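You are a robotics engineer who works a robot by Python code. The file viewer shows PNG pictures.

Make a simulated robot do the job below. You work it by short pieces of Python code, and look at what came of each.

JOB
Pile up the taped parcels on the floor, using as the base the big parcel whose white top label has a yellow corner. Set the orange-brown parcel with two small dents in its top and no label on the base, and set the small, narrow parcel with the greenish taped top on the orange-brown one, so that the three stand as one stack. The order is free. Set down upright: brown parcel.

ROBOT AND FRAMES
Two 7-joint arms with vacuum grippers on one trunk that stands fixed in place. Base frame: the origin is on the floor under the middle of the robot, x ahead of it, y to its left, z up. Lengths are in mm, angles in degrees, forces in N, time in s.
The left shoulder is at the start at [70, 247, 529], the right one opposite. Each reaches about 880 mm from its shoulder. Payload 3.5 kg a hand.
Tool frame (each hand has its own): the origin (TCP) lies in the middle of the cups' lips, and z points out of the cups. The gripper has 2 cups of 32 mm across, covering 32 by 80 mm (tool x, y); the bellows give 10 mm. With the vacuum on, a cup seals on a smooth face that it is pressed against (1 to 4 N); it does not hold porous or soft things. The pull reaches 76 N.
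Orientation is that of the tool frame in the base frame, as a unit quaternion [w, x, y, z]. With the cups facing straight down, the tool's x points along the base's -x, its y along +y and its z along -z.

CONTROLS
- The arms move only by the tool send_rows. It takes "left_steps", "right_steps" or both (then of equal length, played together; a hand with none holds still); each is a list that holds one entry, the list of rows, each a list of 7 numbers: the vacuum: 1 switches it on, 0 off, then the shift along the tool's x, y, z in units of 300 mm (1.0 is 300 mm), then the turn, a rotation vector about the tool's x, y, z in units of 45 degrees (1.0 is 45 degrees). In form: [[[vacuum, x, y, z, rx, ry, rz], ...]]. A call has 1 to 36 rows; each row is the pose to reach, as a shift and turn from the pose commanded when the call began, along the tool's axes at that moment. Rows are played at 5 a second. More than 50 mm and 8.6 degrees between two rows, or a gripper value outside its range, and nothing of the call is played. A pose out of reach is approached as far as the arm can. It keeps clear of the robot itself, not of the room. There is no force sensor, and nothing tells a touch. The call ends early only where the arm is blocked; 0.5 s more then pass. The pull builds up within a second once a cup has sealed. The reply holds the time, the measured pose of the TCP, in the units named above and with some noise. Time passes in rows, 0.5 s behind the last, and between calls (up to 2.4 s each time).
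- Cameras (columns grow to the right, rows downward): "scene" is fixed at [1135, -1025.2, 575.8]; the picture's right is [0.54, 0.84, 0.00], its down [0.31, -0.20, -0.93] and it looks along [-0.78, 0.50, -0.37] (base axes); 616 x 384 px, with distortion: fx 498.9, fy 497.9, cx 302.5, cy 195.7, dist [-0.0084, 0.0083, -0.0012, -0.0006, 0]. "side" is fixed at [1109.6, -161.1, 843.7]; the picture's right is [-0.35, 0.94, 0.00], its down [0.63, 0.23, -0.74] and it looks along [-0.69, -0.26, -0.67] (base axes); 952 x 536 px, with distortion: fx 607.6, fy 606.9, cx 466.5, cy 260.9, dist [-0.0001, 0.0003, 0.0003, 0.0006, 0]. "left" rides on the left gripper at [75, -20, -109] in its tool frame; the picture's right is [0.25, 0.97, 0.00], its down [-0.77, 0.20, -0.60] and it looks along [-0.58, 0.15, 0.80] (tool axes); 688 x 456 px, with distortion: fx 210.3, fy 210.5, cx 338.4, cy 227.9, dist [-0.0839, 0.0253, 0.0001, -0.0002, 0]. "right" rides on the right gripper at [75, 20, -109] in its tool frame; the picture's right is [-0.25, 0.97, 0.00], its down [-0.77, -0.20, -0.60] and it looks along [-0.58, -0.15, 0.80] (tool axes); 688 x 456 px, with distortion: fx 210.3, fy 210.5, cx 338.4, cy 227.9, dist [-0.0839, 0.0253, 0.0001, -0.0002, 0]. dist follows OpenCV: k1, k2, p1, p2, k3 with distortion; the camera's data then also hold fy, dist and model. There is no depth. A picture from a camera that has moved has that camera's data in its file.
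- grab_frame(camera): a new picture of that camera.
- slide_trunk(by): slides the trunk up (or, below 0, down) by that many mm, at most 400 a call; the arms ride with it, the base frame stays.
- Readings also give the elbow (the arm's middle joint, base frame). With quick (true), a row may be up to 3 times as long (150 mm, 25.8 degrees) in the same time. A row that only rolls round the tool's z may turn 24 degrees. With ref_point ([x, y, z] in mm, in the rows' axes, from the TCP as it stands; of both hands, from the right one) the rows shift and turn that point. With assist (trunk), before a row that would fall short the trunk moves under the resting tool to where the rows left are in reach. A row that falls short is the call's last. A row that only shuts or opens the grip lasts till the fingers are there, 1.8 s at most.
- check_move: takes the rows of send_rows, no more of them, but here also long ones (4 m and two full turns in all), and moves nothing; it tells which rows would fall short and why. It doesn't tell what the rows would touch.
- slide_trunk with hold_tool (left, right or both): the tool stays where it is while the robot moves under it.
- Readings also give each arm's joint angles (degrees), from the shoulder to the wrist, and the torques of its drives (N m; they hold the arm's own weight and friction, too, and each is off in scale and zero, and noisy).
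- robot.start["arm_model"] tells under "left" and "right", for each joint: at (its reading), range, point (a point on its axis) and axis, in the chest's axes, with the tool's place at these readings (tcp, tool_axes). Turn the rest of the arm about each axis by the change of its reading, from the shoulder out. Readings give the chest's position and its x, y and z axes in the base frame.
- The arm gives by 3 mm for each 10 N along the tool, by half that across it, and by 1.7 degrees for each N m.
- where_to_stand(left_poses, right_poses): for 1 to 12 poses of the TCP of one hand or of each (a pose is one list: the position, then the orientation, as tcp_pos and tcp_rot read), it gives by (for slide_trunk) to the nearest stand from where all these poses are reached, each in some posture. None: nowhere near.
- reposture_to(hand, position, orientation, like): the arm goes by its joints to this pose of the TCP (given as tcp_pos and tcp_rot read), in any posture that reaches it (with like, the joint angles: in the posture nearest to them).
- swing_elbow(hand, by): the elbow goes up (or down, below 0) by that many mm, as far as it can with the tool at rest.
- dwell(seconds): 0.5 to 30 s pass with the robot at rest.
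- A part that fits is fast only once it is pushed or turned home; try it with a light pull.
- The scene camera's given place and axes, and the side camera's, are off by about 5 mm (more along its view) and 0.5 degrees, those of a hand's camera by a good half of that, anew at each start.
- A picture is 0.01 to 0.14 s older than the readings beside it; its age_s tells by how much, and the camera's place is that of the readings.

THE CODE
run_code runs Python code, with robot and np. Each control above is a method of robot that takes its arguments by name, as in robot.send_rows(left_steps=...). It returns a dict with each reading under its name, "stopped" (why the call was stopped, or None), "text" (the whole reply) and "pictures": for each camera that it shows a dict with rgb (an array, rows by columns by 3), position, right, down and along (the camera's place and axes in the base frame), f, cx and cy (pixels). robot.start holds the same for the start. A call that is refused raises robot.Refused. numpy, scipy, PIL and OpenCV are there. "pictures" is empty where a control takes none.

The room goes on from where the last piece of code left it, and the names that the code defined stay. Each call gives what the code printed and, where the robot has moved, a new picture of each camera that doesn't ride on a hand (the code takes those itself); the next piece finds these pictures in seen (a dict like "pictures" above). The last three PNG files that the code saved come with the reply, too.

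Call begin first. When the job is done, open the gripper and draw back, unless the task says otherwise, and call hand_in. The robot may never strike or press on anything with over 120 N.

Request:
begin()

```text
The code runs in /workdir/runs/start0.
time: 0.0
left_tcp_pos: [453.5, -71.9, 365.6]
left_tcp_rot: [0.0, 0.0, 1.0, 0.0]
left_joint angles: [130.4, -9.9, 58.4, 95.4, 47.0, -36.1, 17.9]
left_joint torques: [15.46, 7.02, 4.22, -4.73, 0.06, 0.08, -0.1]
left_elbow: [344.7, 155.8, 739.7]
right_tcp_pos: [194.6, -623.8, 385.2]
right_tcp_rot: [0.0, -0.001, 1.0, 0.0]
right_joint angles: [142.4, 19.8, -86.8, 118.9, -43.6, -30.5, -60.5]
right_joint torques: [8.73, -10.32, -3.85, -3.36, 0.02, -0.01, 0.19]
right_elbow: [270.5, -396.5, 788.1]
trunk travel left (down, up): [-25.0, 815.0]
chest position: [-0.7, -0.0, 528.8]
chest axes: [[1.0, 0.0, -0.0001], [0.0, 1.0, 0.0002], [0.0001, -0.0002, 1.0]]
at 0 s; pictures: scene, side
```

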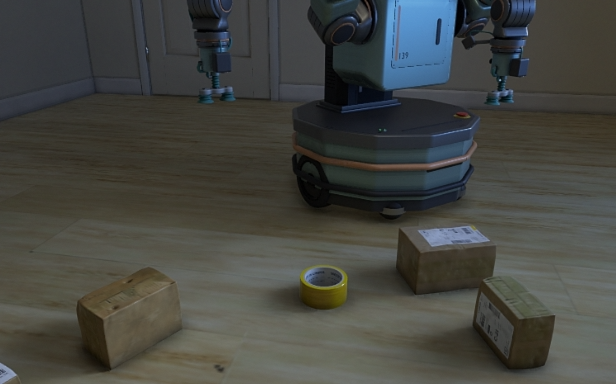

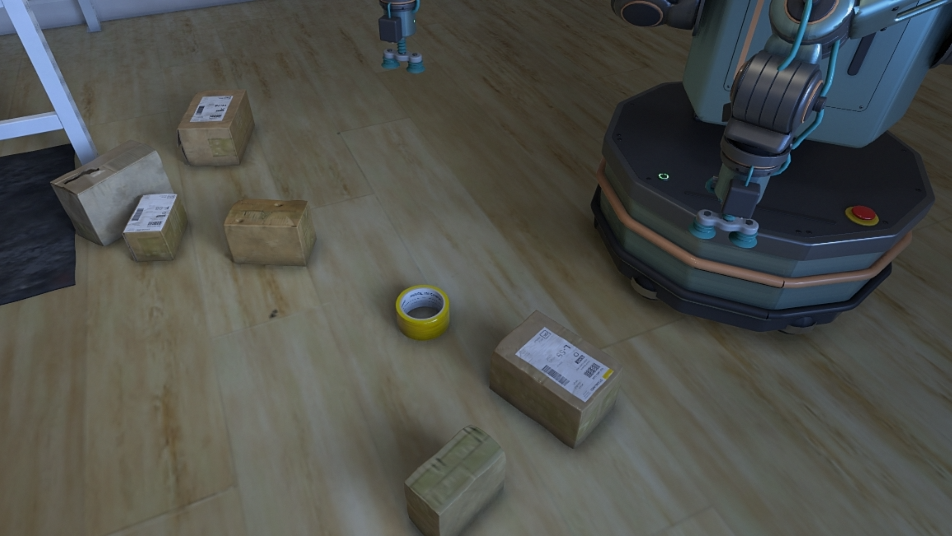

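```python
import numpy as np, cv2
from PIL import Image
print(robot.start.keys())
print(robot.start['arm_model'])
for k,v in robot.start['pictures'].items():
    print(k,{a:b for a,b in v.items() if a!='rgb'})
def save(img,name,s=1):
    im=Image.fromarray(np.asarray(img).astype(np.uint8))
    if s!=1: im=im.resize((int(im.width*s),int(im.height*s)),Image.LANCZOS)
    im.save(name)
P=robot.start['pictures']
save(P['side']['rgb'][280:536,370:660],'a.png',4)
save(P['side']['rgb'][70:290,30:340],'b.png',4)
l=robot.grab_frame(camera='left'); r=robot.grab_frame(camera='right')
print(l['text'])
save(np.vstack([l['pictures']['left']['rgb'],r['pictures']['right']['rgb']]),'c.png',1.5)
```

```text
dict_keys(['stopped', 'text', 'time', 'left_tcp_pos', 'left_tcp_rot', 'left_joint angles', 'left_joint torques', 'left_elbow', 'right_tcp_pos', 'right_tcp_rot', 'right_joint angles', 'right_joint torques', 'right_elbow', 'trunk travel left (down, up)', 'chest position', 'chest axes', 'pictures', 'arm_model'])
{'left': {'at': [130.35, -9.86, 58.39, 95.37, 46.98, -36.08, 17.95], 'range': [[-66.0, 170.0], [-23.0, 147.0], [-147.0, 147.0], [2.0, 144.0], [-84.0, 84.0], [-115.0, 115.0], [-172.0, 172.0]], 'point': [[69.9, 174.3, 0.0], [69.9, 246.8, 0.0], [150.4, 228.5, 68.4], [345.2, 159.6, 212.6], [409.3, -57.9, 89.8], [452.8, -72.0, 27.0], [452.9, -72.1, -28.0]], 'axis': [[0.0, -1.0, 0.0002], [-0.6476, 0.0002, 0.762], [-0.7508, 0.1711, -0.638], [0.6199, 0.5163, -0.5909], [0.7688, -0.249, 0.589], [-0.3082, -0.9513, 0.0002], [-0.0001, 0.0002, 1.0]], 'slides': [False, False, False, False, False, False, False], 'tcp': [452.9, -72.1, -163.0], 'tool_axes': [[-1.0, 0.0, -0.0001], [0.0, 1.0, -0.0002], [0.0001, -0.0002, -1.0]]}, 'right': {'at': [142.42, 19.79, -86.85, 118.85, -43.61, -30.51, -60.5],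 'range': [[-66.0, 170.0], [-23.0, 147.0], [-147.0, 147.0], [2.0, 144.0], [-84.0, 84.0], [-115.0, 115.0], [-172.0, 172.0]], 'point': [[69.9, -174.1, 0.1], [69.9, -246.6, 0.1], [131.4, -282.8, 80.1], [269.9, -396.7, 257.2], [175.7, -588.9, 113.3], [195.1, -623.2, 46.4], [195.1, -623.2, -8.6]], 'axis': [[0.0, -1.0, 0.0002], [0.7926, -0.0001, -0.6098], [0.5738, -0.3384, 0.7458], [0.8027, 0.0516, -0.5941], [-0.4241, 0.7498, -0.5079], [-0.8704, -0.4923, 0.0], [0.0001, -0.0002, -1.0]], 'slides': [False, False, False, False, False, False, False], 'tcp': [195.1, -623.3, -143.6], 'tool_axes': [[-1.0, 0.0, -0.0001], [0.0, 1.0, -0.0002], [0.0001, -0.0002, -1.0]]}}
scene {'position': array([ 1135. , -1025.2,   575.8]), 'right': array([0.5387, 0.8425, 0.    ]), 'down': array([ 0.3115, -0.1992, -0.9291]), 'along': array([-0.7828,  0.5005, -0.3698]), 'f': 498.9, 'cx': 302.5, 'cy': 195.7, 'fy': 497.9, 'dist': array([-0.0084,  0.0083, -0.0012, -0.0006,  0.    ]), 'model': 'radial', 'age_s': 0.097}
right {'position': array([ 120.9, -604. ,  495.5]), 'right': array([2.522e-01, 9.677e-01, 5.000e-04]), 'down': array([ 0.7706, -0.2012,  0.6046]), 'along': array([ 0.5852, -0.1522, -0.7965]), 'f': 210.3, 'cx': 338.4, 'cy': 227.9, 'fy': 210.5, 'dist': array([-0.0839,  0.0253,  0.0001, -0.0002,  0.    ]), 'model': 'radial', 'age_s': 0.106}
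left {'position': array([378.3, -93.1, 476.6]), 'right': array([-2.518e-01,  9.678e-01,  8.000e-04]), 'down': array([0.7711, 0.2001, 0.6045]), 'along': array([ 0.5849,  0.1528, -0.7965]), 'f': 210.3, 'cx': 338.4, 'cy': 227.9, 'fy': 210.5, 'dist': array([-0.0839,  0.0253,  0.0001, -0.0002,  0.    ]), 'model': 'radial', 'age_s': 0.082}
side {'position': array([1109.6, -161.1,  843.7]), 'right': array([-0.348 ,  0.9375,  0.    ]), 'down': array([ 0.6291,  0.2335, -0.7414]), 'along': array([-0.695 , -0.258 , -0.6711]), 'f': 607.6, 'cx': 466.5, 'cy': 260.9, 'fy': 606.9, 'dist': array([-0.0001,  0.0003,  0.0003,  0.0006,  0.    ]), 'model': 'radial', 'age_s': 0.094}
taken
at 0 s; pictures: a.png, b.png, c.png
```

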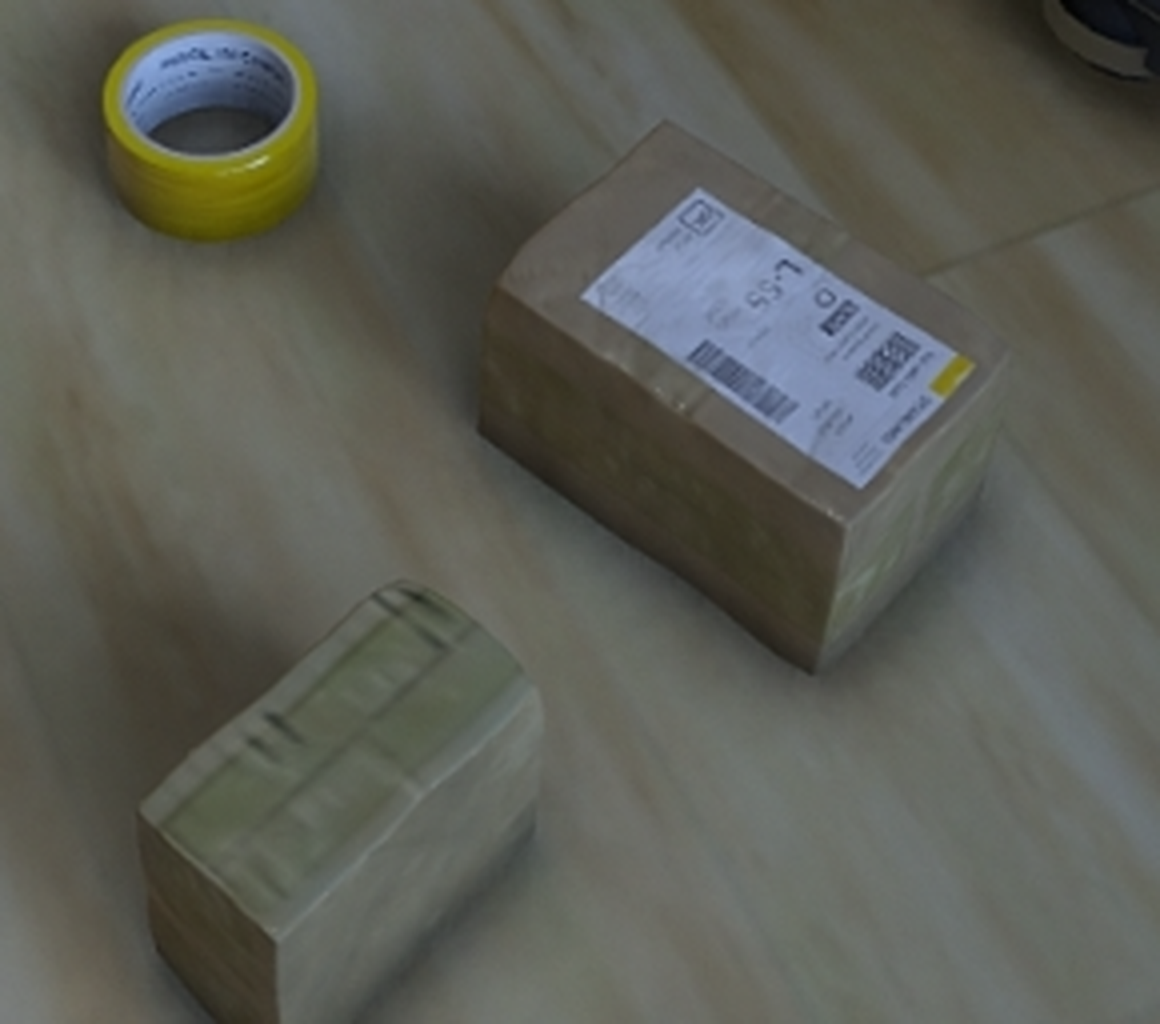

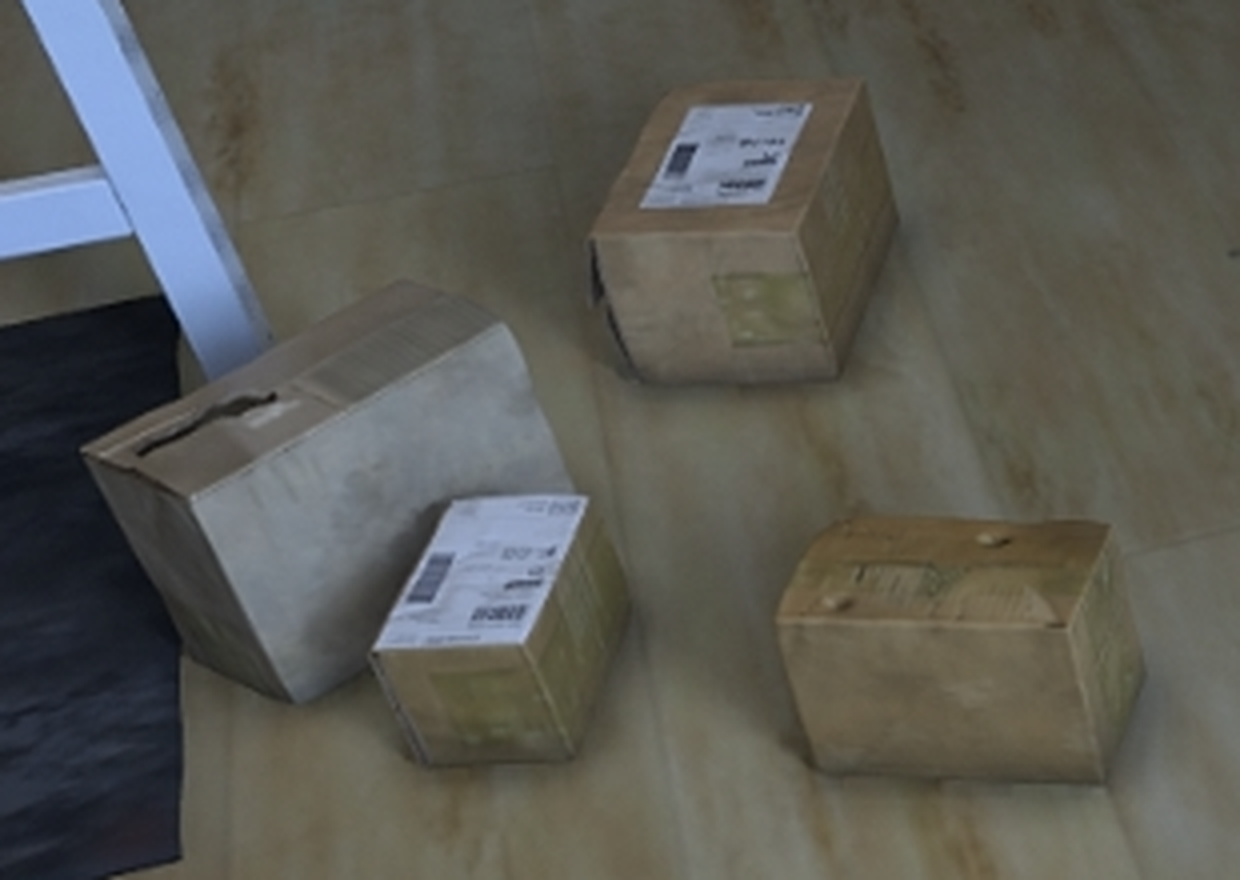

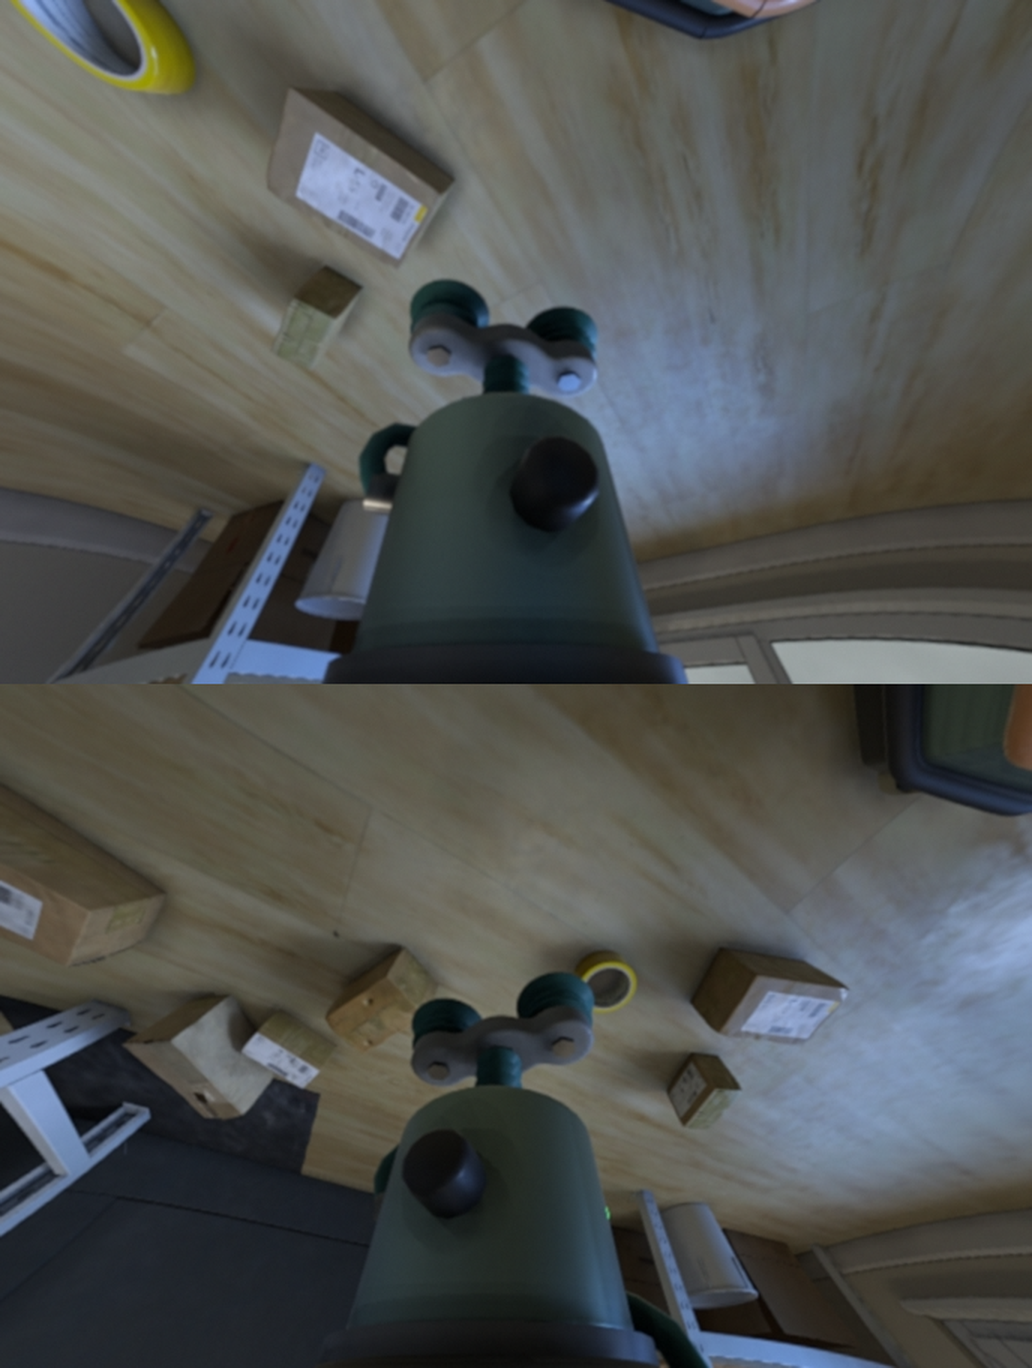

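```python
def Kof(p): return np.array([[p['f'],0,p['cx']],[0,p.get('fy',p['f']),p['cy']],[0,0,1]])
def Rof(p): return np.array([p['right'],p['down'],p['along']])
def ray(p,u,v):
    x=cv2.undistortPointsIter(np.array([[[u,v]]],float),Kof(p),np.array(p['dist'],float),None,None,(cv2.TERM_CRITERIA_COUNT|cv2.TERM_CRITERIA_EPS,100,1e-9))[0,0]
    d=Rof(p).T@np.array([x[0],x[1],1.]); return np.array(p['position'],float),d/np.linalg.norm(d)
def onz(p,u,v,z):
    o,d=ray(p,u,v); return o+d*(z-o[2])/d[2]
def proj(p,X):
    X=np.atleast_2d(np.array(X,float)); c=(X-p['position'])@Rof(p).T
    return cv2.projectPoints(c,np.zeros(3),np.zeros(3),Kof(p),np.array(p['dist'],float))[0][:,0]
def tri(obs):
    A=np.zeros((3,3));b=np.zeros(3);rs=[]
    for p,u,v in obs:
        o,d=ray(p,u,v);M=np.eye(3)-np.outer(d,d);A+=M;b+=M@o;rs.append((o,M))
    X=np.linalg.solve(A,b)
    return X,[round(float(np.linalg.norm(M@(X-o))),1) for o,M in rs]
def crop(p,x0,y0,x1,y1,s,name,gain=1.0,grid=10,pts=None):
    im=np.clip(p['rgb'][y0:y1,x0:x1].astype(float)*gain,0,255).astype(np.uint8)
    im=cv2.resize(im,None,fx=s,fy=s,interpolation=cv2.INTER_CUBIC)
    im=np.ascontiguousarray(im)
    if grid:
        for x in range((x0//grid+1)*grid,x1,grid):
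            X=int((x-x0+.5)*s); cv2.line(im,(X,0),(X,8),(255,255,0),1)
            if x%(2*grid)==0: cv2.putText(im,str(x),(X-12,20),0,0.4,(255,255,0),1)
        for y in range((y0//grid+1)*grid,y1,grid):
            Y=int((y-y0+.5)*s); cv2.line(im,(0,Y),(8,Y),(255,255,0),1)
            if y%(2*grid)==0: cv2.putText(im,str(y),(10,Y+4),0,0.4,(255,255,0),1)
    if pts is not None:
        for u,v in pts: cv2.circle(im,(int((u-x0+.5)*s),int((v-y0+.5)*s)),3,(255,0,0),-1)
    if name: Image.fromarray(im).save(name)
    return im
np.set_printoptions(precision=1,suppress=True)
S0=P['scene'];D0=P['side'];L0=l['pictures']['left'];R0=r['pictures']['right']
crop(S0,380,210,580,384,6,'a.png',1.6)
crop(S0,60,250,200,384,7,'b.png',1.6)
crop(D0,210,180,330,280,9,'c.png',1.5)
```

```text
at 0 s; pictures: a.png, b.png, c.png
```

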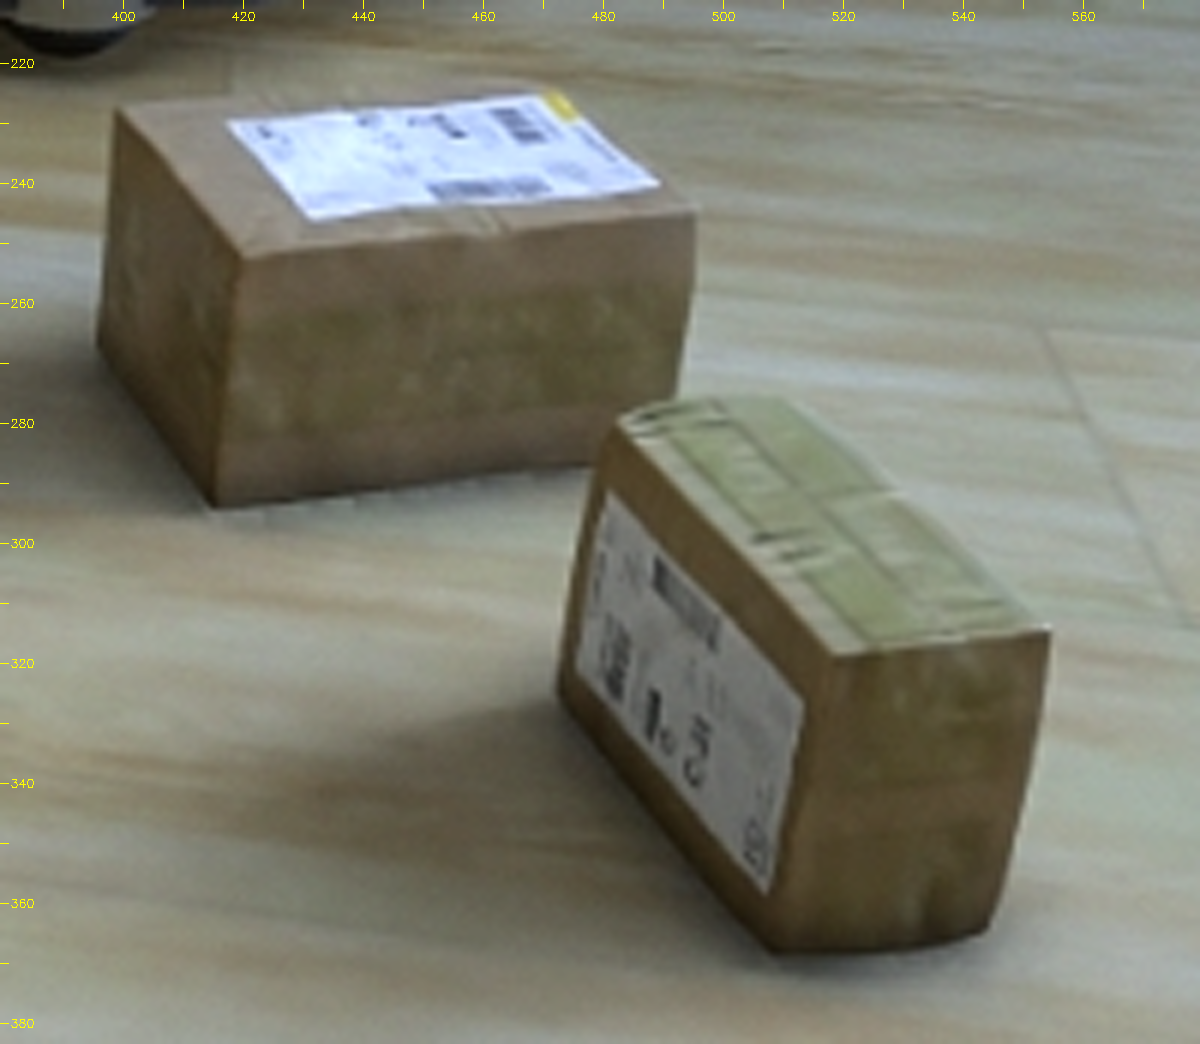

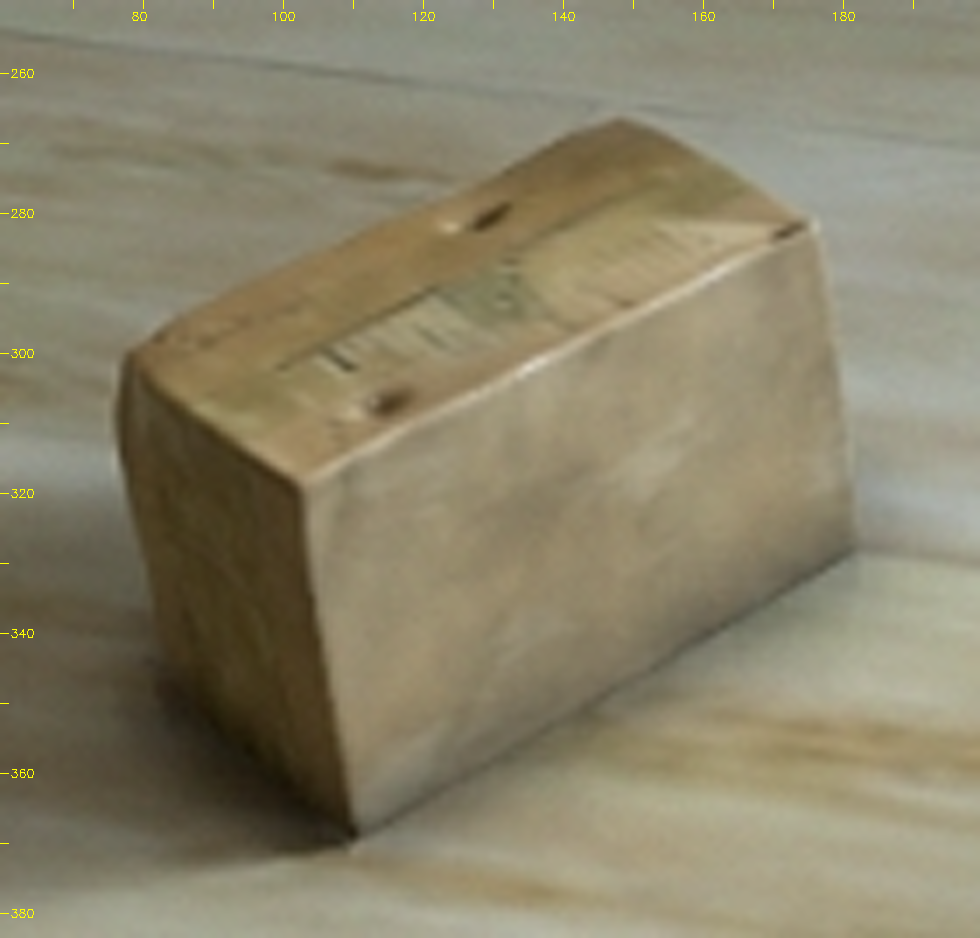

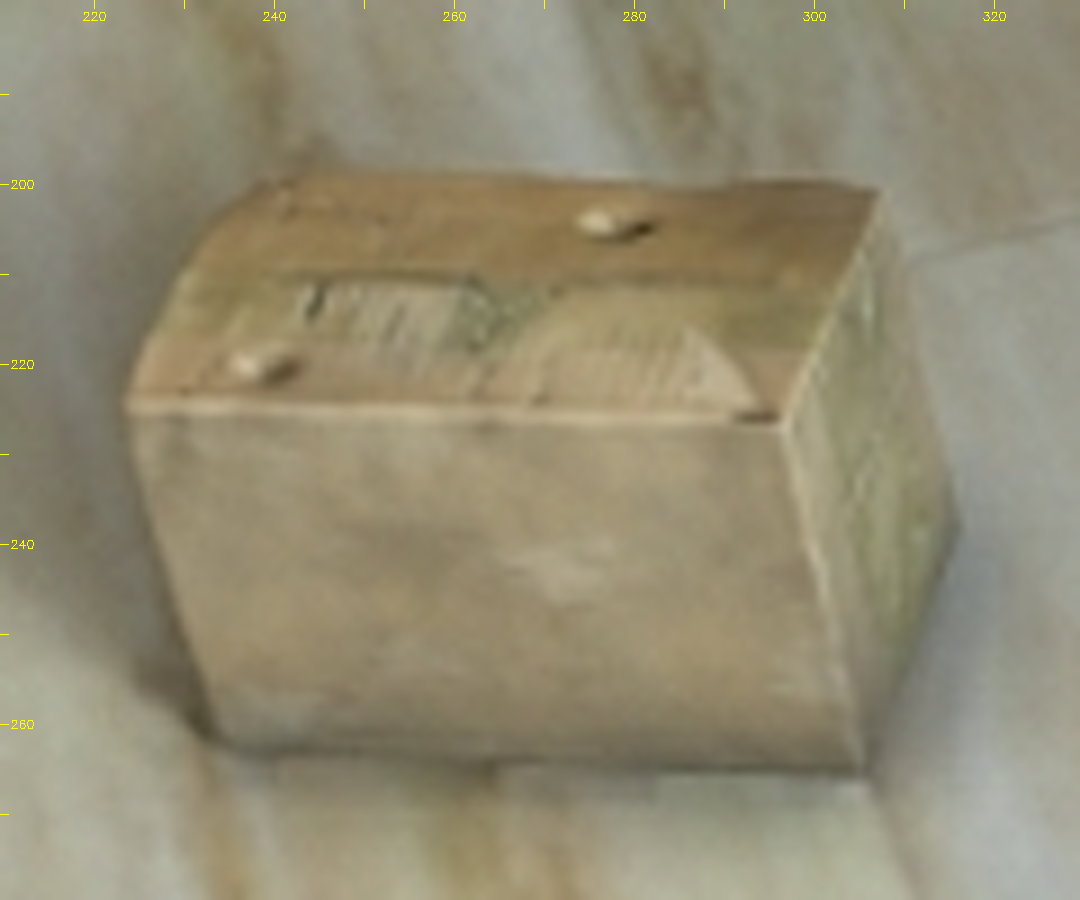

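```python
def sd(x,y): return (370+x/4-.5,280+y/4-.5)   # from first crop
def sc(x,y): return (380+x/6-.5,210+y/6-.5)
def sb(x,y): return (60+x/7-.5,250+y/7-.5)
def sd2(x,y): return (210+x/9-.5,180+y/9-.5)
pairs={
'base TL':(sd(665,120),sc(117,107)),
'base FL':(sd(497,283),sc(243,257)),
'base FR':(sd(845,522),sc(695,208)),
'base FLbot':(sd(478,430),sc(217,505)),
'base FRbot':(sd(818,673),None),
'lab1':(sd(698,188),sc(227,121)),
'lab2':(sd(582,297),sc(310,220)),
'lab3':(sd(860,488),sc(660,184)),
'lab4':(sd(975,365),sc(556,91)),
'g near L':(sd(140,810),sc(835,657)),
'g near R':(sd(277,935),sc(1050,628)),
'g far L':(sd(395,580),sc(615,422)),
'g far R':(sd(535,680),sc(790,398)),
'g near Lbot':(sd(157,950),sc(775,952)),
'o FL':(sd2(127,405),sb(303,482)),
'o FR':(sd2(785,422),sb(815,225)),
'o BR':(sd2(882,190),sb(622,118)),
'o BL':(sd2(270,180),sb(135,352)),
'o FLbot':(sd2(215,745),sb(355,838)),
'o FRbot':(sd2(868,772),sb(857,548)),
'dent1':(sd2(615,225),sb(475,220)),
'dent2':(sd2(265,365),sb(375,405)),
}
C={}
for k,(a,b) in pairs.items():
    if b is None: print(k,onz(D0,*a,0)); continue
    X,e=tri([(D0,*a),(S0,*b)]);C[k]=X;print(k,X,e)
crop(L0,160,40,320,260,5,'a.png',1.5)
crop(R0,430,160,590,310,6,'b.png',1.5)
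```

```text
base TL [ 403.  -298.3   94.8] [3.8, 3.8]
base FL [ 508.4 -337.8   90.6] [3.8, 3.8]
base FR [ 572.1 -183.6   93.8] [4.1, 4.1]
base FLbot [ 511.7 -342.1   -4.5] [3.8, 3.8]
base FRbot [ 581.4 -180.3    0. ]
lab1 [ 436.6 -275.1   96.5] [4.0, 4.0]
lab2 [ 505.7 -303.5   93.8] [4.0, 4.0]
lab3 [ 556.1 -181.7   95.3] [4.7, 4.7]
lab4 [ 485.9 -152.4   96.3] [5.0, 5.0]
g near L [ 764.  -375.5   96.9] [3.8, 3.8]
g near R [ 788.1 -317.1   98.4] [3.5, 3.5]
g far L [ 653.6 -327.4   96.7] [3.9, 3.9]
g far R [ 672.8 -269.1   95.7] [4.2, 4.2]
g near Lbot [ 764.2 -376.    -1.7] [4.4, 4.4]
o FL [ 400.1 -934.2   96.5] [1.3, 1.3]
o FR [ 353.9 -797.    95.6] [1.5, 1.5]
o BR [ 272.2 -822.7   95.3] [1.8, 1.8]
o BL [ 318.5 -956.5   94.5] [0.7, 0.7]
o FLbot [ 405.  -937.3   -0.7] [1.3, 1.3]
o FRbot [ 355.8 -795.6   -5.4] [2.0, 2.0]
dent1 [ 306.8 -871.    96.9] [1.7, 1.7]
dent2 [ 379.  -913.2   97.7] [1.2, 1.2]
at 0 s; pictures: a.png, b.png
```

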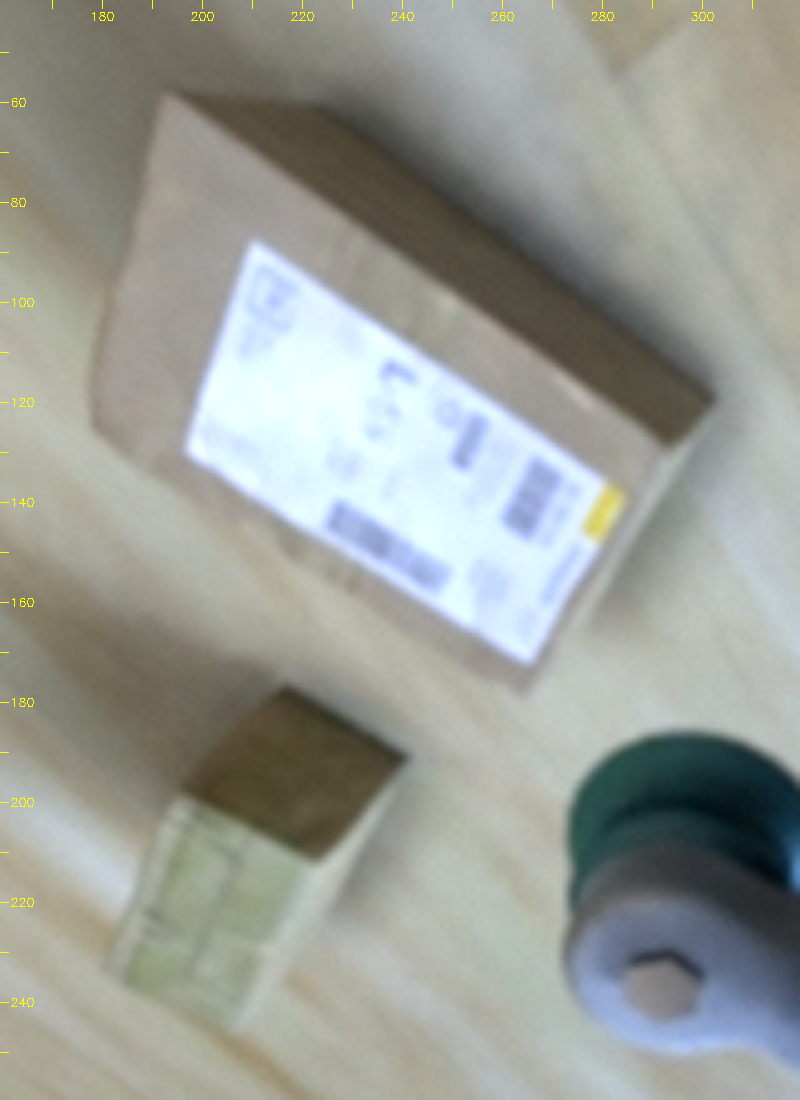

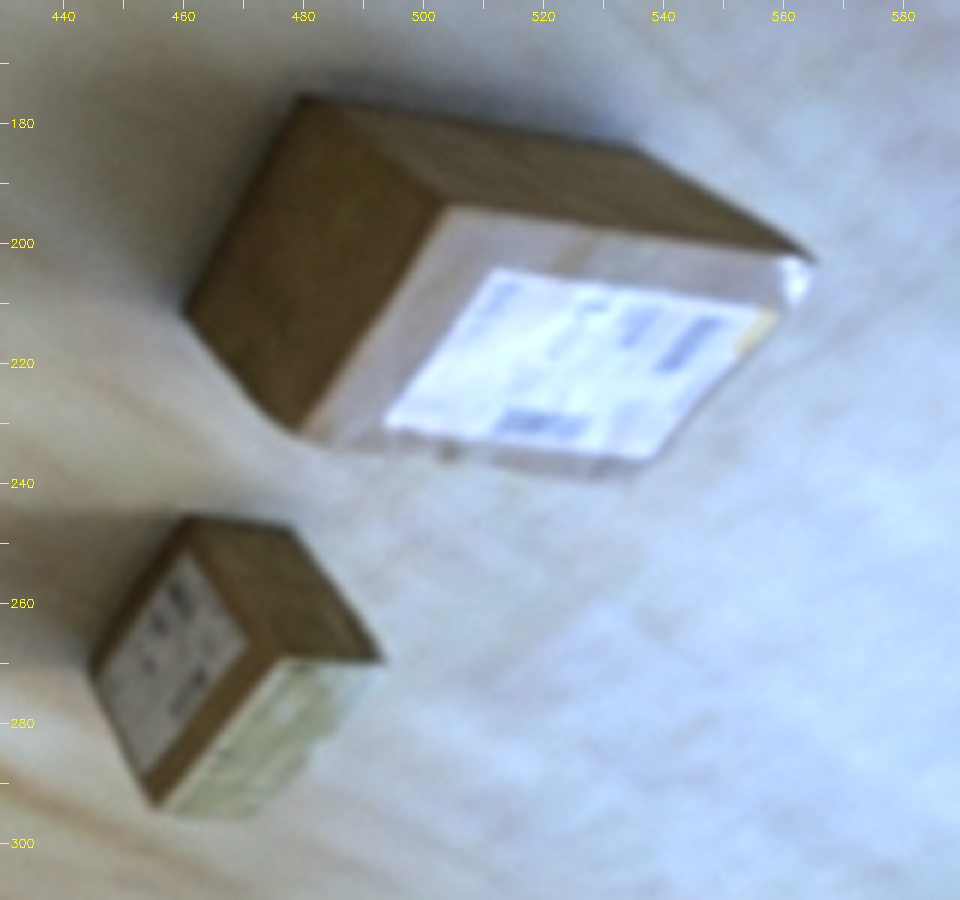

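```python
from scipy.spatial.transform import Rotation as Ro, Slerp
def q2R(q): return Ro.from_quat([q[1],q[2],q[3],q[0]]).as_matrix()
def R2q(R):
    x,y,z,w=Ro.from_matrix(R).as_quat(); return [float(w),float(x),float(y),float(z)]
Rdown=np.diag([-1.,1,-1])
def Ryaw(a): return Ro.from_euler('z',a,degrees=True).as_matrix()@Rdown
cmd={h:[np.array(robot.start[h+'_tcp_pos'],float),Rdown.copy()] for h in('left','right')}
vac={'left':0,'right':0}
last=robot.start
def mkrows(h,pos,R,step=35,astep=6,ease=True,v=None):
    p0,R0_=cmd[h]; pos=np.array(pos,float)
    rv=Ro.from_matrix(R0_.T@R).as_rotvec(degrees=True)
    k=np.pi/2 if ease else 1
    n=int(max(1,np.ceil(k*max(np.linalg.norm(pos-p0)/step,np.linalg.norm(rv)/astep))))
    rows=[]
    for i in range(1,n+1):
        t=i/n
        if ease: t=(1-np.cos(np.pi*t))/2
        rows.append([vac[h] if v is None else v]+list(map(float,R0_.T@(pos-p0)*t/300))+list(map(float,rv*t/45)))
    return rows
def show(res,h):
    R=q2R(res[h+'_tcp_rot']); rv=Ro.from_matrix(R@Rdown.T).as_rotvec(degrees=True)
    print(h,'t',res['time'],'stopped',res['stopped'],'pos',res[h+'_tcp_pos'],'rot',rv,'\n   q',res[h+'_joint angles'],'tau',res[h+'_joint torques'],'chest z',res['chest position'][2])
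def move(h,pos,R=None,step=35,astep=6,ease=True,quiet=False):
    global last
    if R is None: R=cmd[h][1]
    elif np.isscalar(R): R=Ryaw(R)
    rows=mkrows(h,pos,R,step,astep,ease)
    assert len(rows)<=36,len(rows)
    res=robot.send_rows(**{h+'_steps':[rows]}); last=res
    err=np.linalg.norm(np.array(res[h+'_tcp_pos'])-pos)
    cmd[h]=[np.array(pos,float),R]
    if not quiet: show(res,h)
    if res['stopped'] or err>8:
        print('!!!',err,res['text']); cmd[h]=[np.array(res[h+'_tcp_pos'],float),q2R(res[h+'_tcp_rot'])]
        raise RuntimeError('move short')
    return res
def pose(p,a): return list(map(float,p))+R2q(Ryaw(a))
print(robot.where_to_stand(right_poses=[pose([336,-878,95],18.8),pose([336,-878,300],18.8),pose([487,-241,190],-22.5),pose([720,-322,95],67),pose([487,-241,350],-22.5)])['text'])
print(robot.check_move(right_steps=[mkrows('right',[336,-878,260],Ryaw(18.8))])['text'])
print(robot.check_move(left_steps=[mkrows('left',[450,150,380],Ryaw(0))])['text'])
```

```text
by: None
every row is in reach
every row is in reach
at 0 s; pictures: scene, side
```

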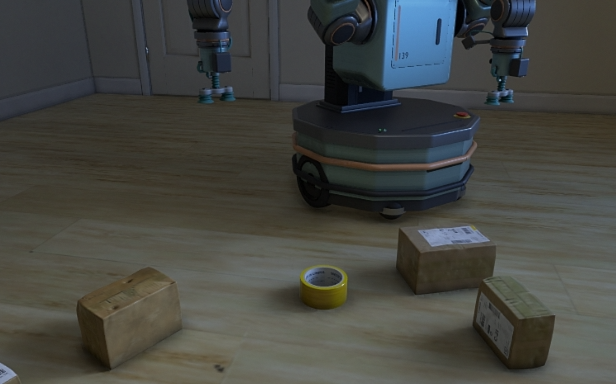

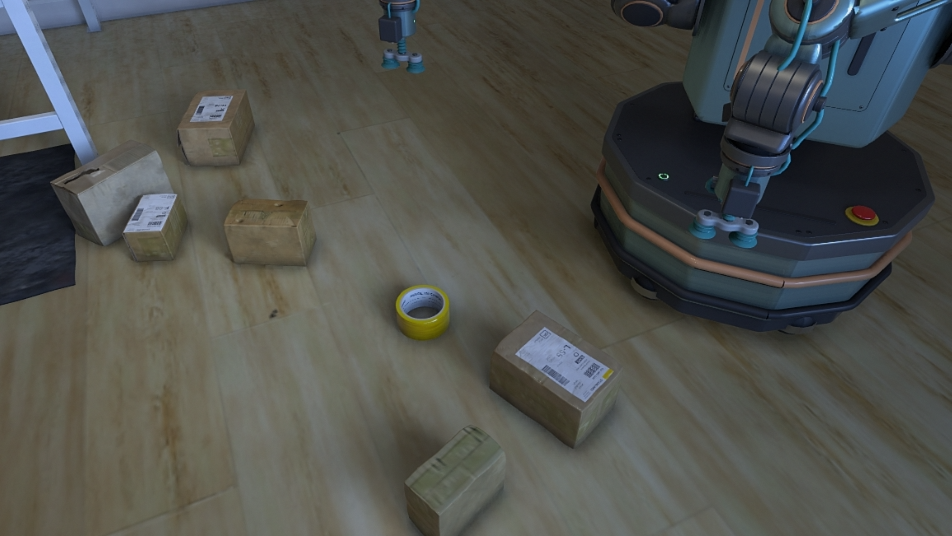

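```python
for nm,p,a in [('o pick',[336,-878,92],18.8),('o pick flip',[336,-878,92],198.8),('o up',[336,-878,250],18.8),('place',[487,-241,190],-22.5),('g pick',[720,-322,92],67),('g pick flip',[720,-322,92],-113),('g up',[720,-322,340],67),('g place',[487,-241,290],-22.5),('g place2',[487,-241,290],157.5),('top',[487,-241,350],-22.5)]:
    print(nm,'R:',robot.where_to_stand(right_poses=[pose(p,a)])['text'],'| L:',robot.where_to_stand(left_poses=[pose(p,a)])['text'])
print(robot.check_move(right_steps=[mkrows('right',[336,-878,92],Ryaw(18.8))])['text'])
```

```text
o pick R: by: None | L: by: None
o pick flip R: by: None | L: by: None
o up R: by: None | L: by: None
place R: by: 0.0 | L: by: None
g pick R: by: None | L: by: None
g pick flip R: by: None | L: by: None
g up R: by: 0.0 | L: by: None
g place R: by: 0.0 | L: by: None
g place2 R: by: 0.0 | L: by: None
top R: by: 0.0 | L: by: None
right hand would fall short: row 16, 17, 18, 19 (row 16: the arm is stretched; short by 13.0 mm and 1.0 degrees; no clear posture reaches the last pose from here; with assist the robot looks for a place from which the rows are in reach)
at 0 s; pictures: scene, side
```

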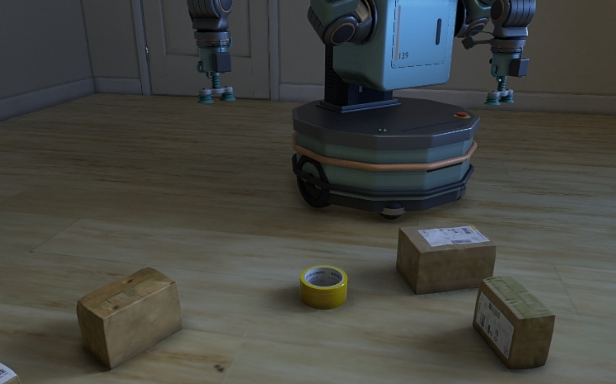

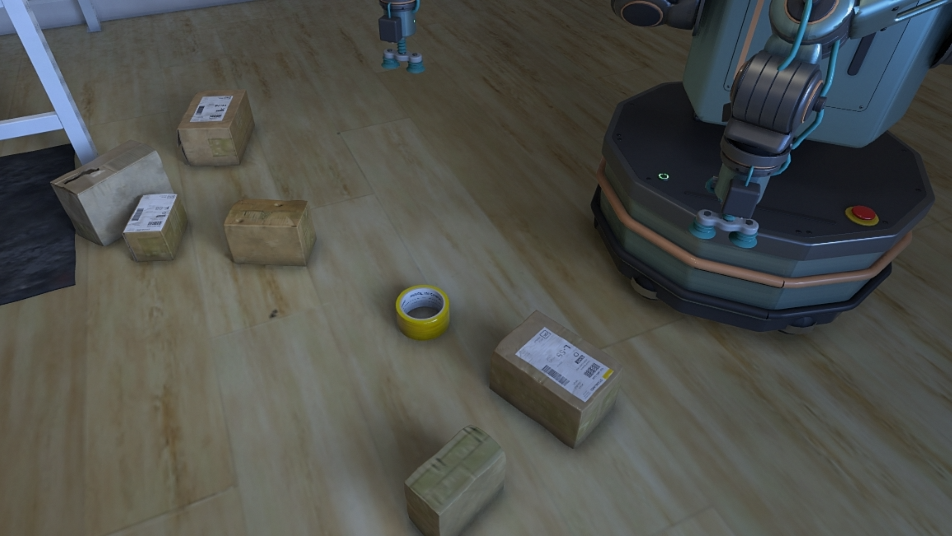

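```python
from scipy.optimize import least_squares, minimize
AM=robot.start['arm_model']
def fk(h,q,chest=(-0.7,0,528.8),allp=False):
    m=AM[h];R=np.eye(3);t=np.zeros(3);pts=[]
    for i in range(7):
        a=np.array(m['axis'][i]);a=a/np.linalg.norm(a);p=np.array(m['point'][i])
        pts.append(R@p+t+chest)
        Ri=Ro.from_rotvec(a*np.radians(q[i]-m['at'][i])).as_matrix()
        t=t+R@(p-Ri@p);R=R@Ri
    P_=R@np.array(m['tcp'])+t+chest;Rt=R@np.array(m['tool_axes']).T
    return (P_,Rt,pts) if allp else (P_,Rt)
def ik(h,p,R,q0,cz=503.8,marg=2):
    rg=np.array(AM[h]['range']);lo=rg[:,0]+marg;hi=rg[:,1]-marg
    def f(q):
        P_,Rt=fk(h,q,(-0.7,0,cz));return np.r_[P_-p,20*Ro.from_matrix(Rt@R.T).as_rotvec(degrees=True),1e-3*(q-q0)]
    s=least_squares(f,np.clip(q0,lo+.01,hi-.01),bounds=(lo,hi));return s.x,np.linalg.norm(s.fun[:3]),np.linalg.norm(s.fun[3:6])/20
q0=np.array(AM['right']['at'])
oc=np.array([336,-878,95.]);ou=np.array([-0.323,0.946,0])
for off in (0,10,20,30,40,50):
    q,e,ea=ik('right',oc+off*ou,Ryaw(18.8),q0);print('o',off,q,round(e,1),round(ea,2), robot.where_to_stand(right_poses=[pose(oc+off*ou,18.8)])['text'])
gc=np.array([720,-322,95.]);gu=np.array([-0.92,0.39,0])
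for off in (0,10,20,30):
    q,e,ea=ik('right',gc+off*gu,Ryaw(67),q0);print('g',off,q,round(e,1),round(ea,2), robot.where_to_stand(right_poses=[pose(gc+off*gu,67)])['text'])
```

```text
o 0 [ 59.8  64.   27.6  10.3  -0.  -66.8 -85.9] 25.1 0.2 by: None
o 10 [ 59.4  63.8  28.   10.3  -0.  -66.6 -85.8] 15.8 0.12 by: None
o 20 [ 59.   63.6  28.3  10.3  -0.  -66.4 -85.8] 6.6 0.05 by: None
o 30 [ 67.5  65.5  17.   19.3  -7.6 -61.4 -78.8] 0.0 0.0 by: None
o 40 [ 78.6  66.    0.9  29.1 -16.8 -55.  -70.5] 0.0 0.0 by: None
o 50 [ 85.3  65.  -10.   35.4 -22.7 -50.3 -65.5] 0.0 0.0 by: None
g 0 [ 80.5   6.9  -4.   18.7 -10.8 -61.4 -63.7] 0.0 0.0 by: None
g 10 [ 84.6   5.9 -11.1  27.5 -20.7 -55.2 -54.6] 0.0 0.0 by: None
g 20 [ 87.1   4.3 -16.5  33.5 -26.8 -50.4 -49.2] 0.0 0.0 by: None
g 30 [ 89.    2.4 -21.1  38.5 -31.2 -46.  -45.5] 0.0 0.0 by: None
at 0 s; pictures: scene, side
```

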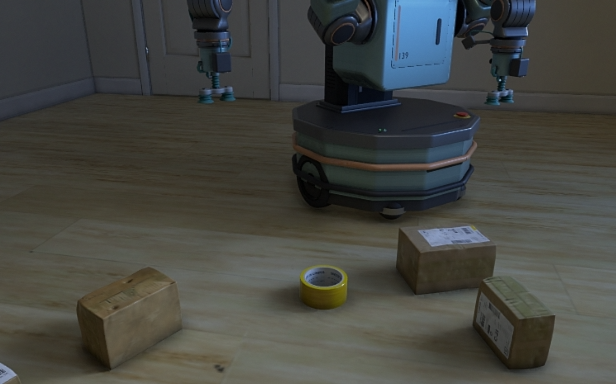

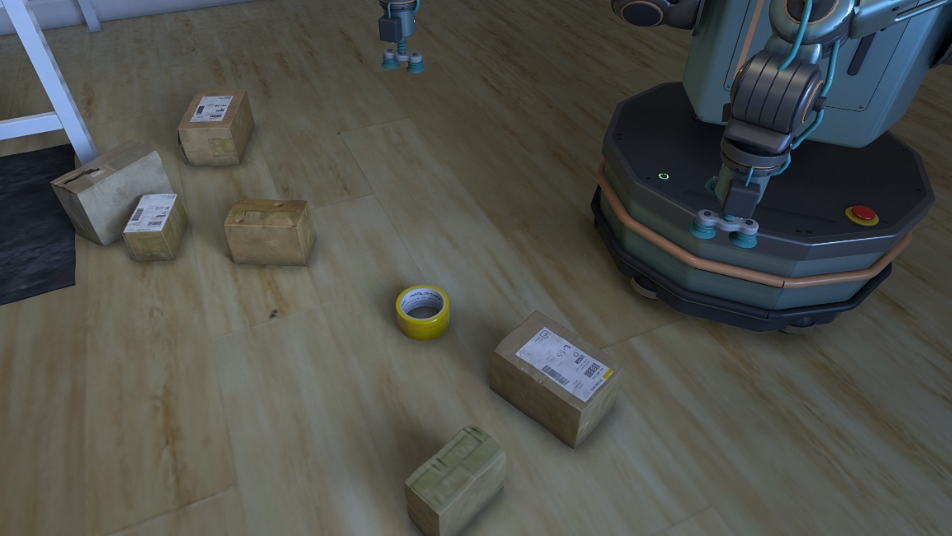

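```python
move('left',[430,170,380],0)
res=robot.slide_trunk(by=-25);print(res['text'])
for h in('left','right'): cmd[h][0]=np.array(res[h+'_tcp_pos'],float)
move('right',[300,-790,250],18.8)
R1=robot.grab_frame(camera='right')['pictures']['right']
save(R1['rgb'],'a.png',2)
for off in (0,10,20,25,30,35,40,50):
    print(off,robot.check_move(right_steps=[mkrows('right',oc+off*ou-[0,0,3],Ryaw(18.8))])['text'])
```

```text
left t 2.7 stopped None pos [428.7, 168.5, 380.8] rot [0. 0. 0.] 
   q [141.3, 23.1, 44.7, 125.0, 47.6, -27.2, 3.2] tau [14.19, -0.83, 4.29, -3.77, 0.16, 0.06, -0.08] chest z 529.3
time: 3.6
left_tcp_pos: [428.6, 169.5, 355.9]
left_tcp_rot: [0.0, 0.0, 1.0, 0.0]
left_joint angles: [140.9, 23.3, 45.1, 125.0, 48.1, -26.9, 3.1]
left_joint torques: [13.37, -1.05, 4.16, -4.04, 0.04, 0.03, -0.15]
left_elbow: [301.3, 369.7, 753.3]
right_tcp_pos: [195.5, -624.9, 359.9]
right_tcp_rot: [0.0, -0.001, 1.0, 0.0]
right_joint angles: [142.4, 20.0, -86.6, 118.8, -43.4, -30.3, -60.5]
right_joint torques: [7.89, -10.26, -3.33, -3.07, 0.12, 0.1, 0.14]
right_elbow: [272.2, -396.3, 763.3]
trunk travel left (down, up): [0.0, 840.0]
chest position: [-0.7, -0.5, 506.3]
chest axes: [[1.0, 0.0, -0.0001], [0.0, 1.0, 0.0001], [0.0001, -0.0001, 1.0]]
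right t 6.1 stopped None pos [298.5, -787.9, 249.1] rot [ 0.1  0.  18.5] 
   q [127.2, 48.4, -62.0, 68.8, -40.6, -40.9, -58.3] tau [11.23, -13.92, -2.72, -3.96, 0.01, 0.04, 0.17] chest z 506.3
0 right hand would fall short: row 7, 8, 9 (row 7: the arm is stretched; short by 11.0 mm and 0.0 degrees; no clear posture reaches the last pose from here; it does with the tool turned by [-28.0, -10.0, 0.0] degrees about the base axes; with assist the robot looks for a place from which the rows are in reach)
10 right hand would fall short: row 8, 9 (row 8: the arm is stretched; short by 15.0 mm and 0.0 degrees; no clear posture reaches the last pose from here; it does with the tool turned by [-28.0, -10.0, 0.0] degrees about the base axes; with assist the robot looks for a place from which the rows are in reach)
20 right hand would fall short: row 8 (row 8: the arm is stretched; short by 7.0 mm and 0.0 degrees; no clear posture reaches the last pose from here; it does with the tool turned by [-28.0, -10.0, 0.0] degrees about the base axes; with assist the robot looks for a place from which the rows are in reach)
25 every row is in reach
30 every row is in reach
35 every row is in reach
40 every row is in reach
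50 every row is in reach
at 6 s; pictures: scene, side, a.png
```

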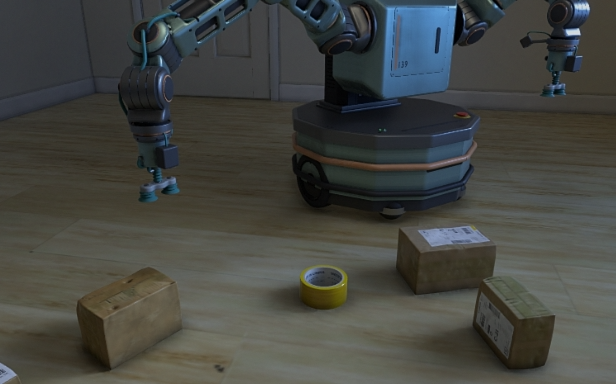

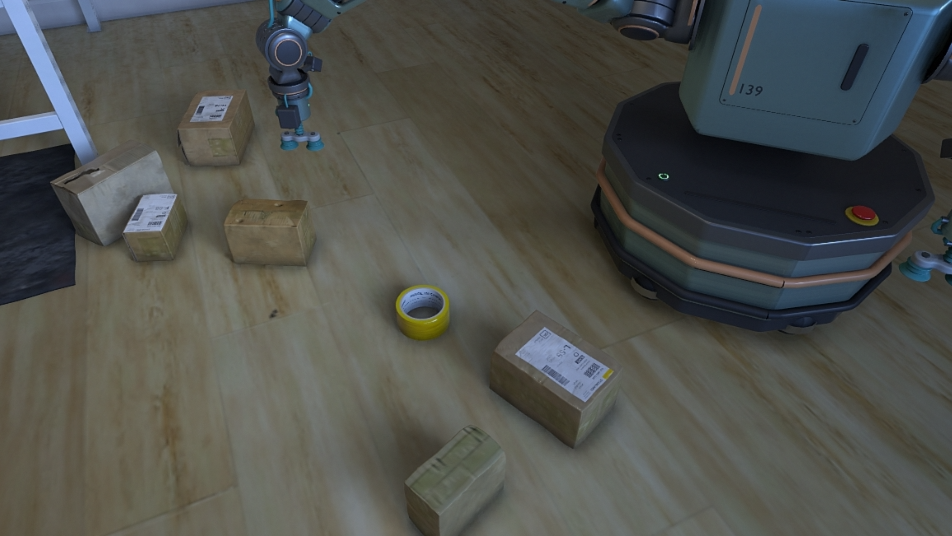

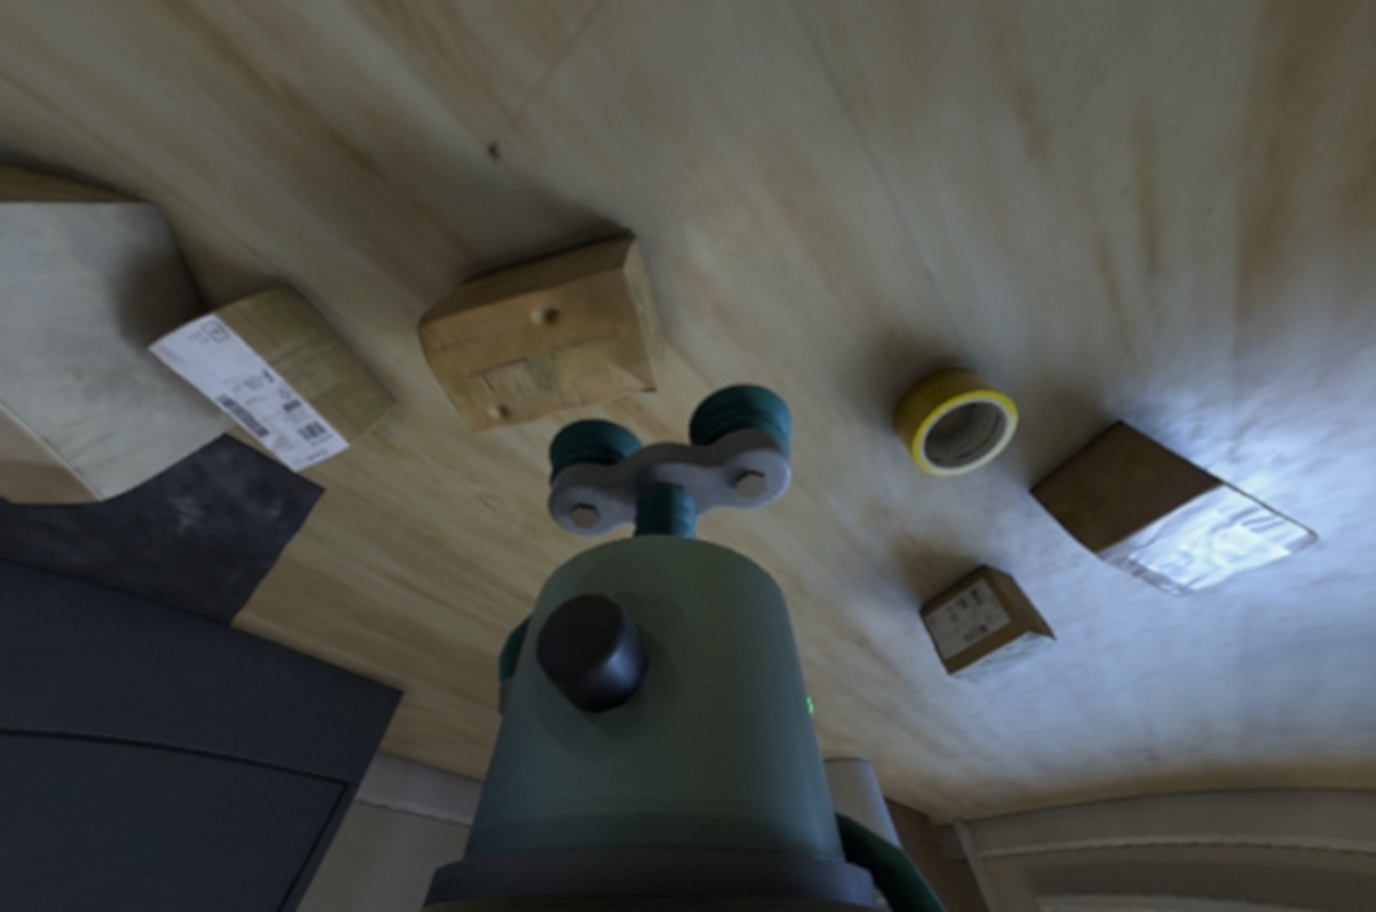

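```python
move('right',[350,-825,170],18.8)
robot.dwell(seconds=0.5)
R2=robot.grab_frame(camera='right')['pictures']['right']
oc4=[C[k] for k in('o FL','o FR','o BR','o BL','dent1','dent2')]
crop(R1,190,100,350,230,7,'a.png',1.5,pts=proj(R1,oc4))
crop(R2,170,50,400,230,5,'b.png',1.5,pts=proj(R2,oc4))
```

```text
right t 7.6 stopped None pos [348.8, -822.3, 170.7] rot [ 0.2  0.1 19. ] 
   q [104.4, 59.9, -33.1, 42.1, -33.4, -50.8, -55.3] tau [11.57, -6.23, -0.93, -4.76, -0.09, 0.07, 0.16] chest z 506.3
at 8 s; pictures: scene, side, a.png, b.png
```

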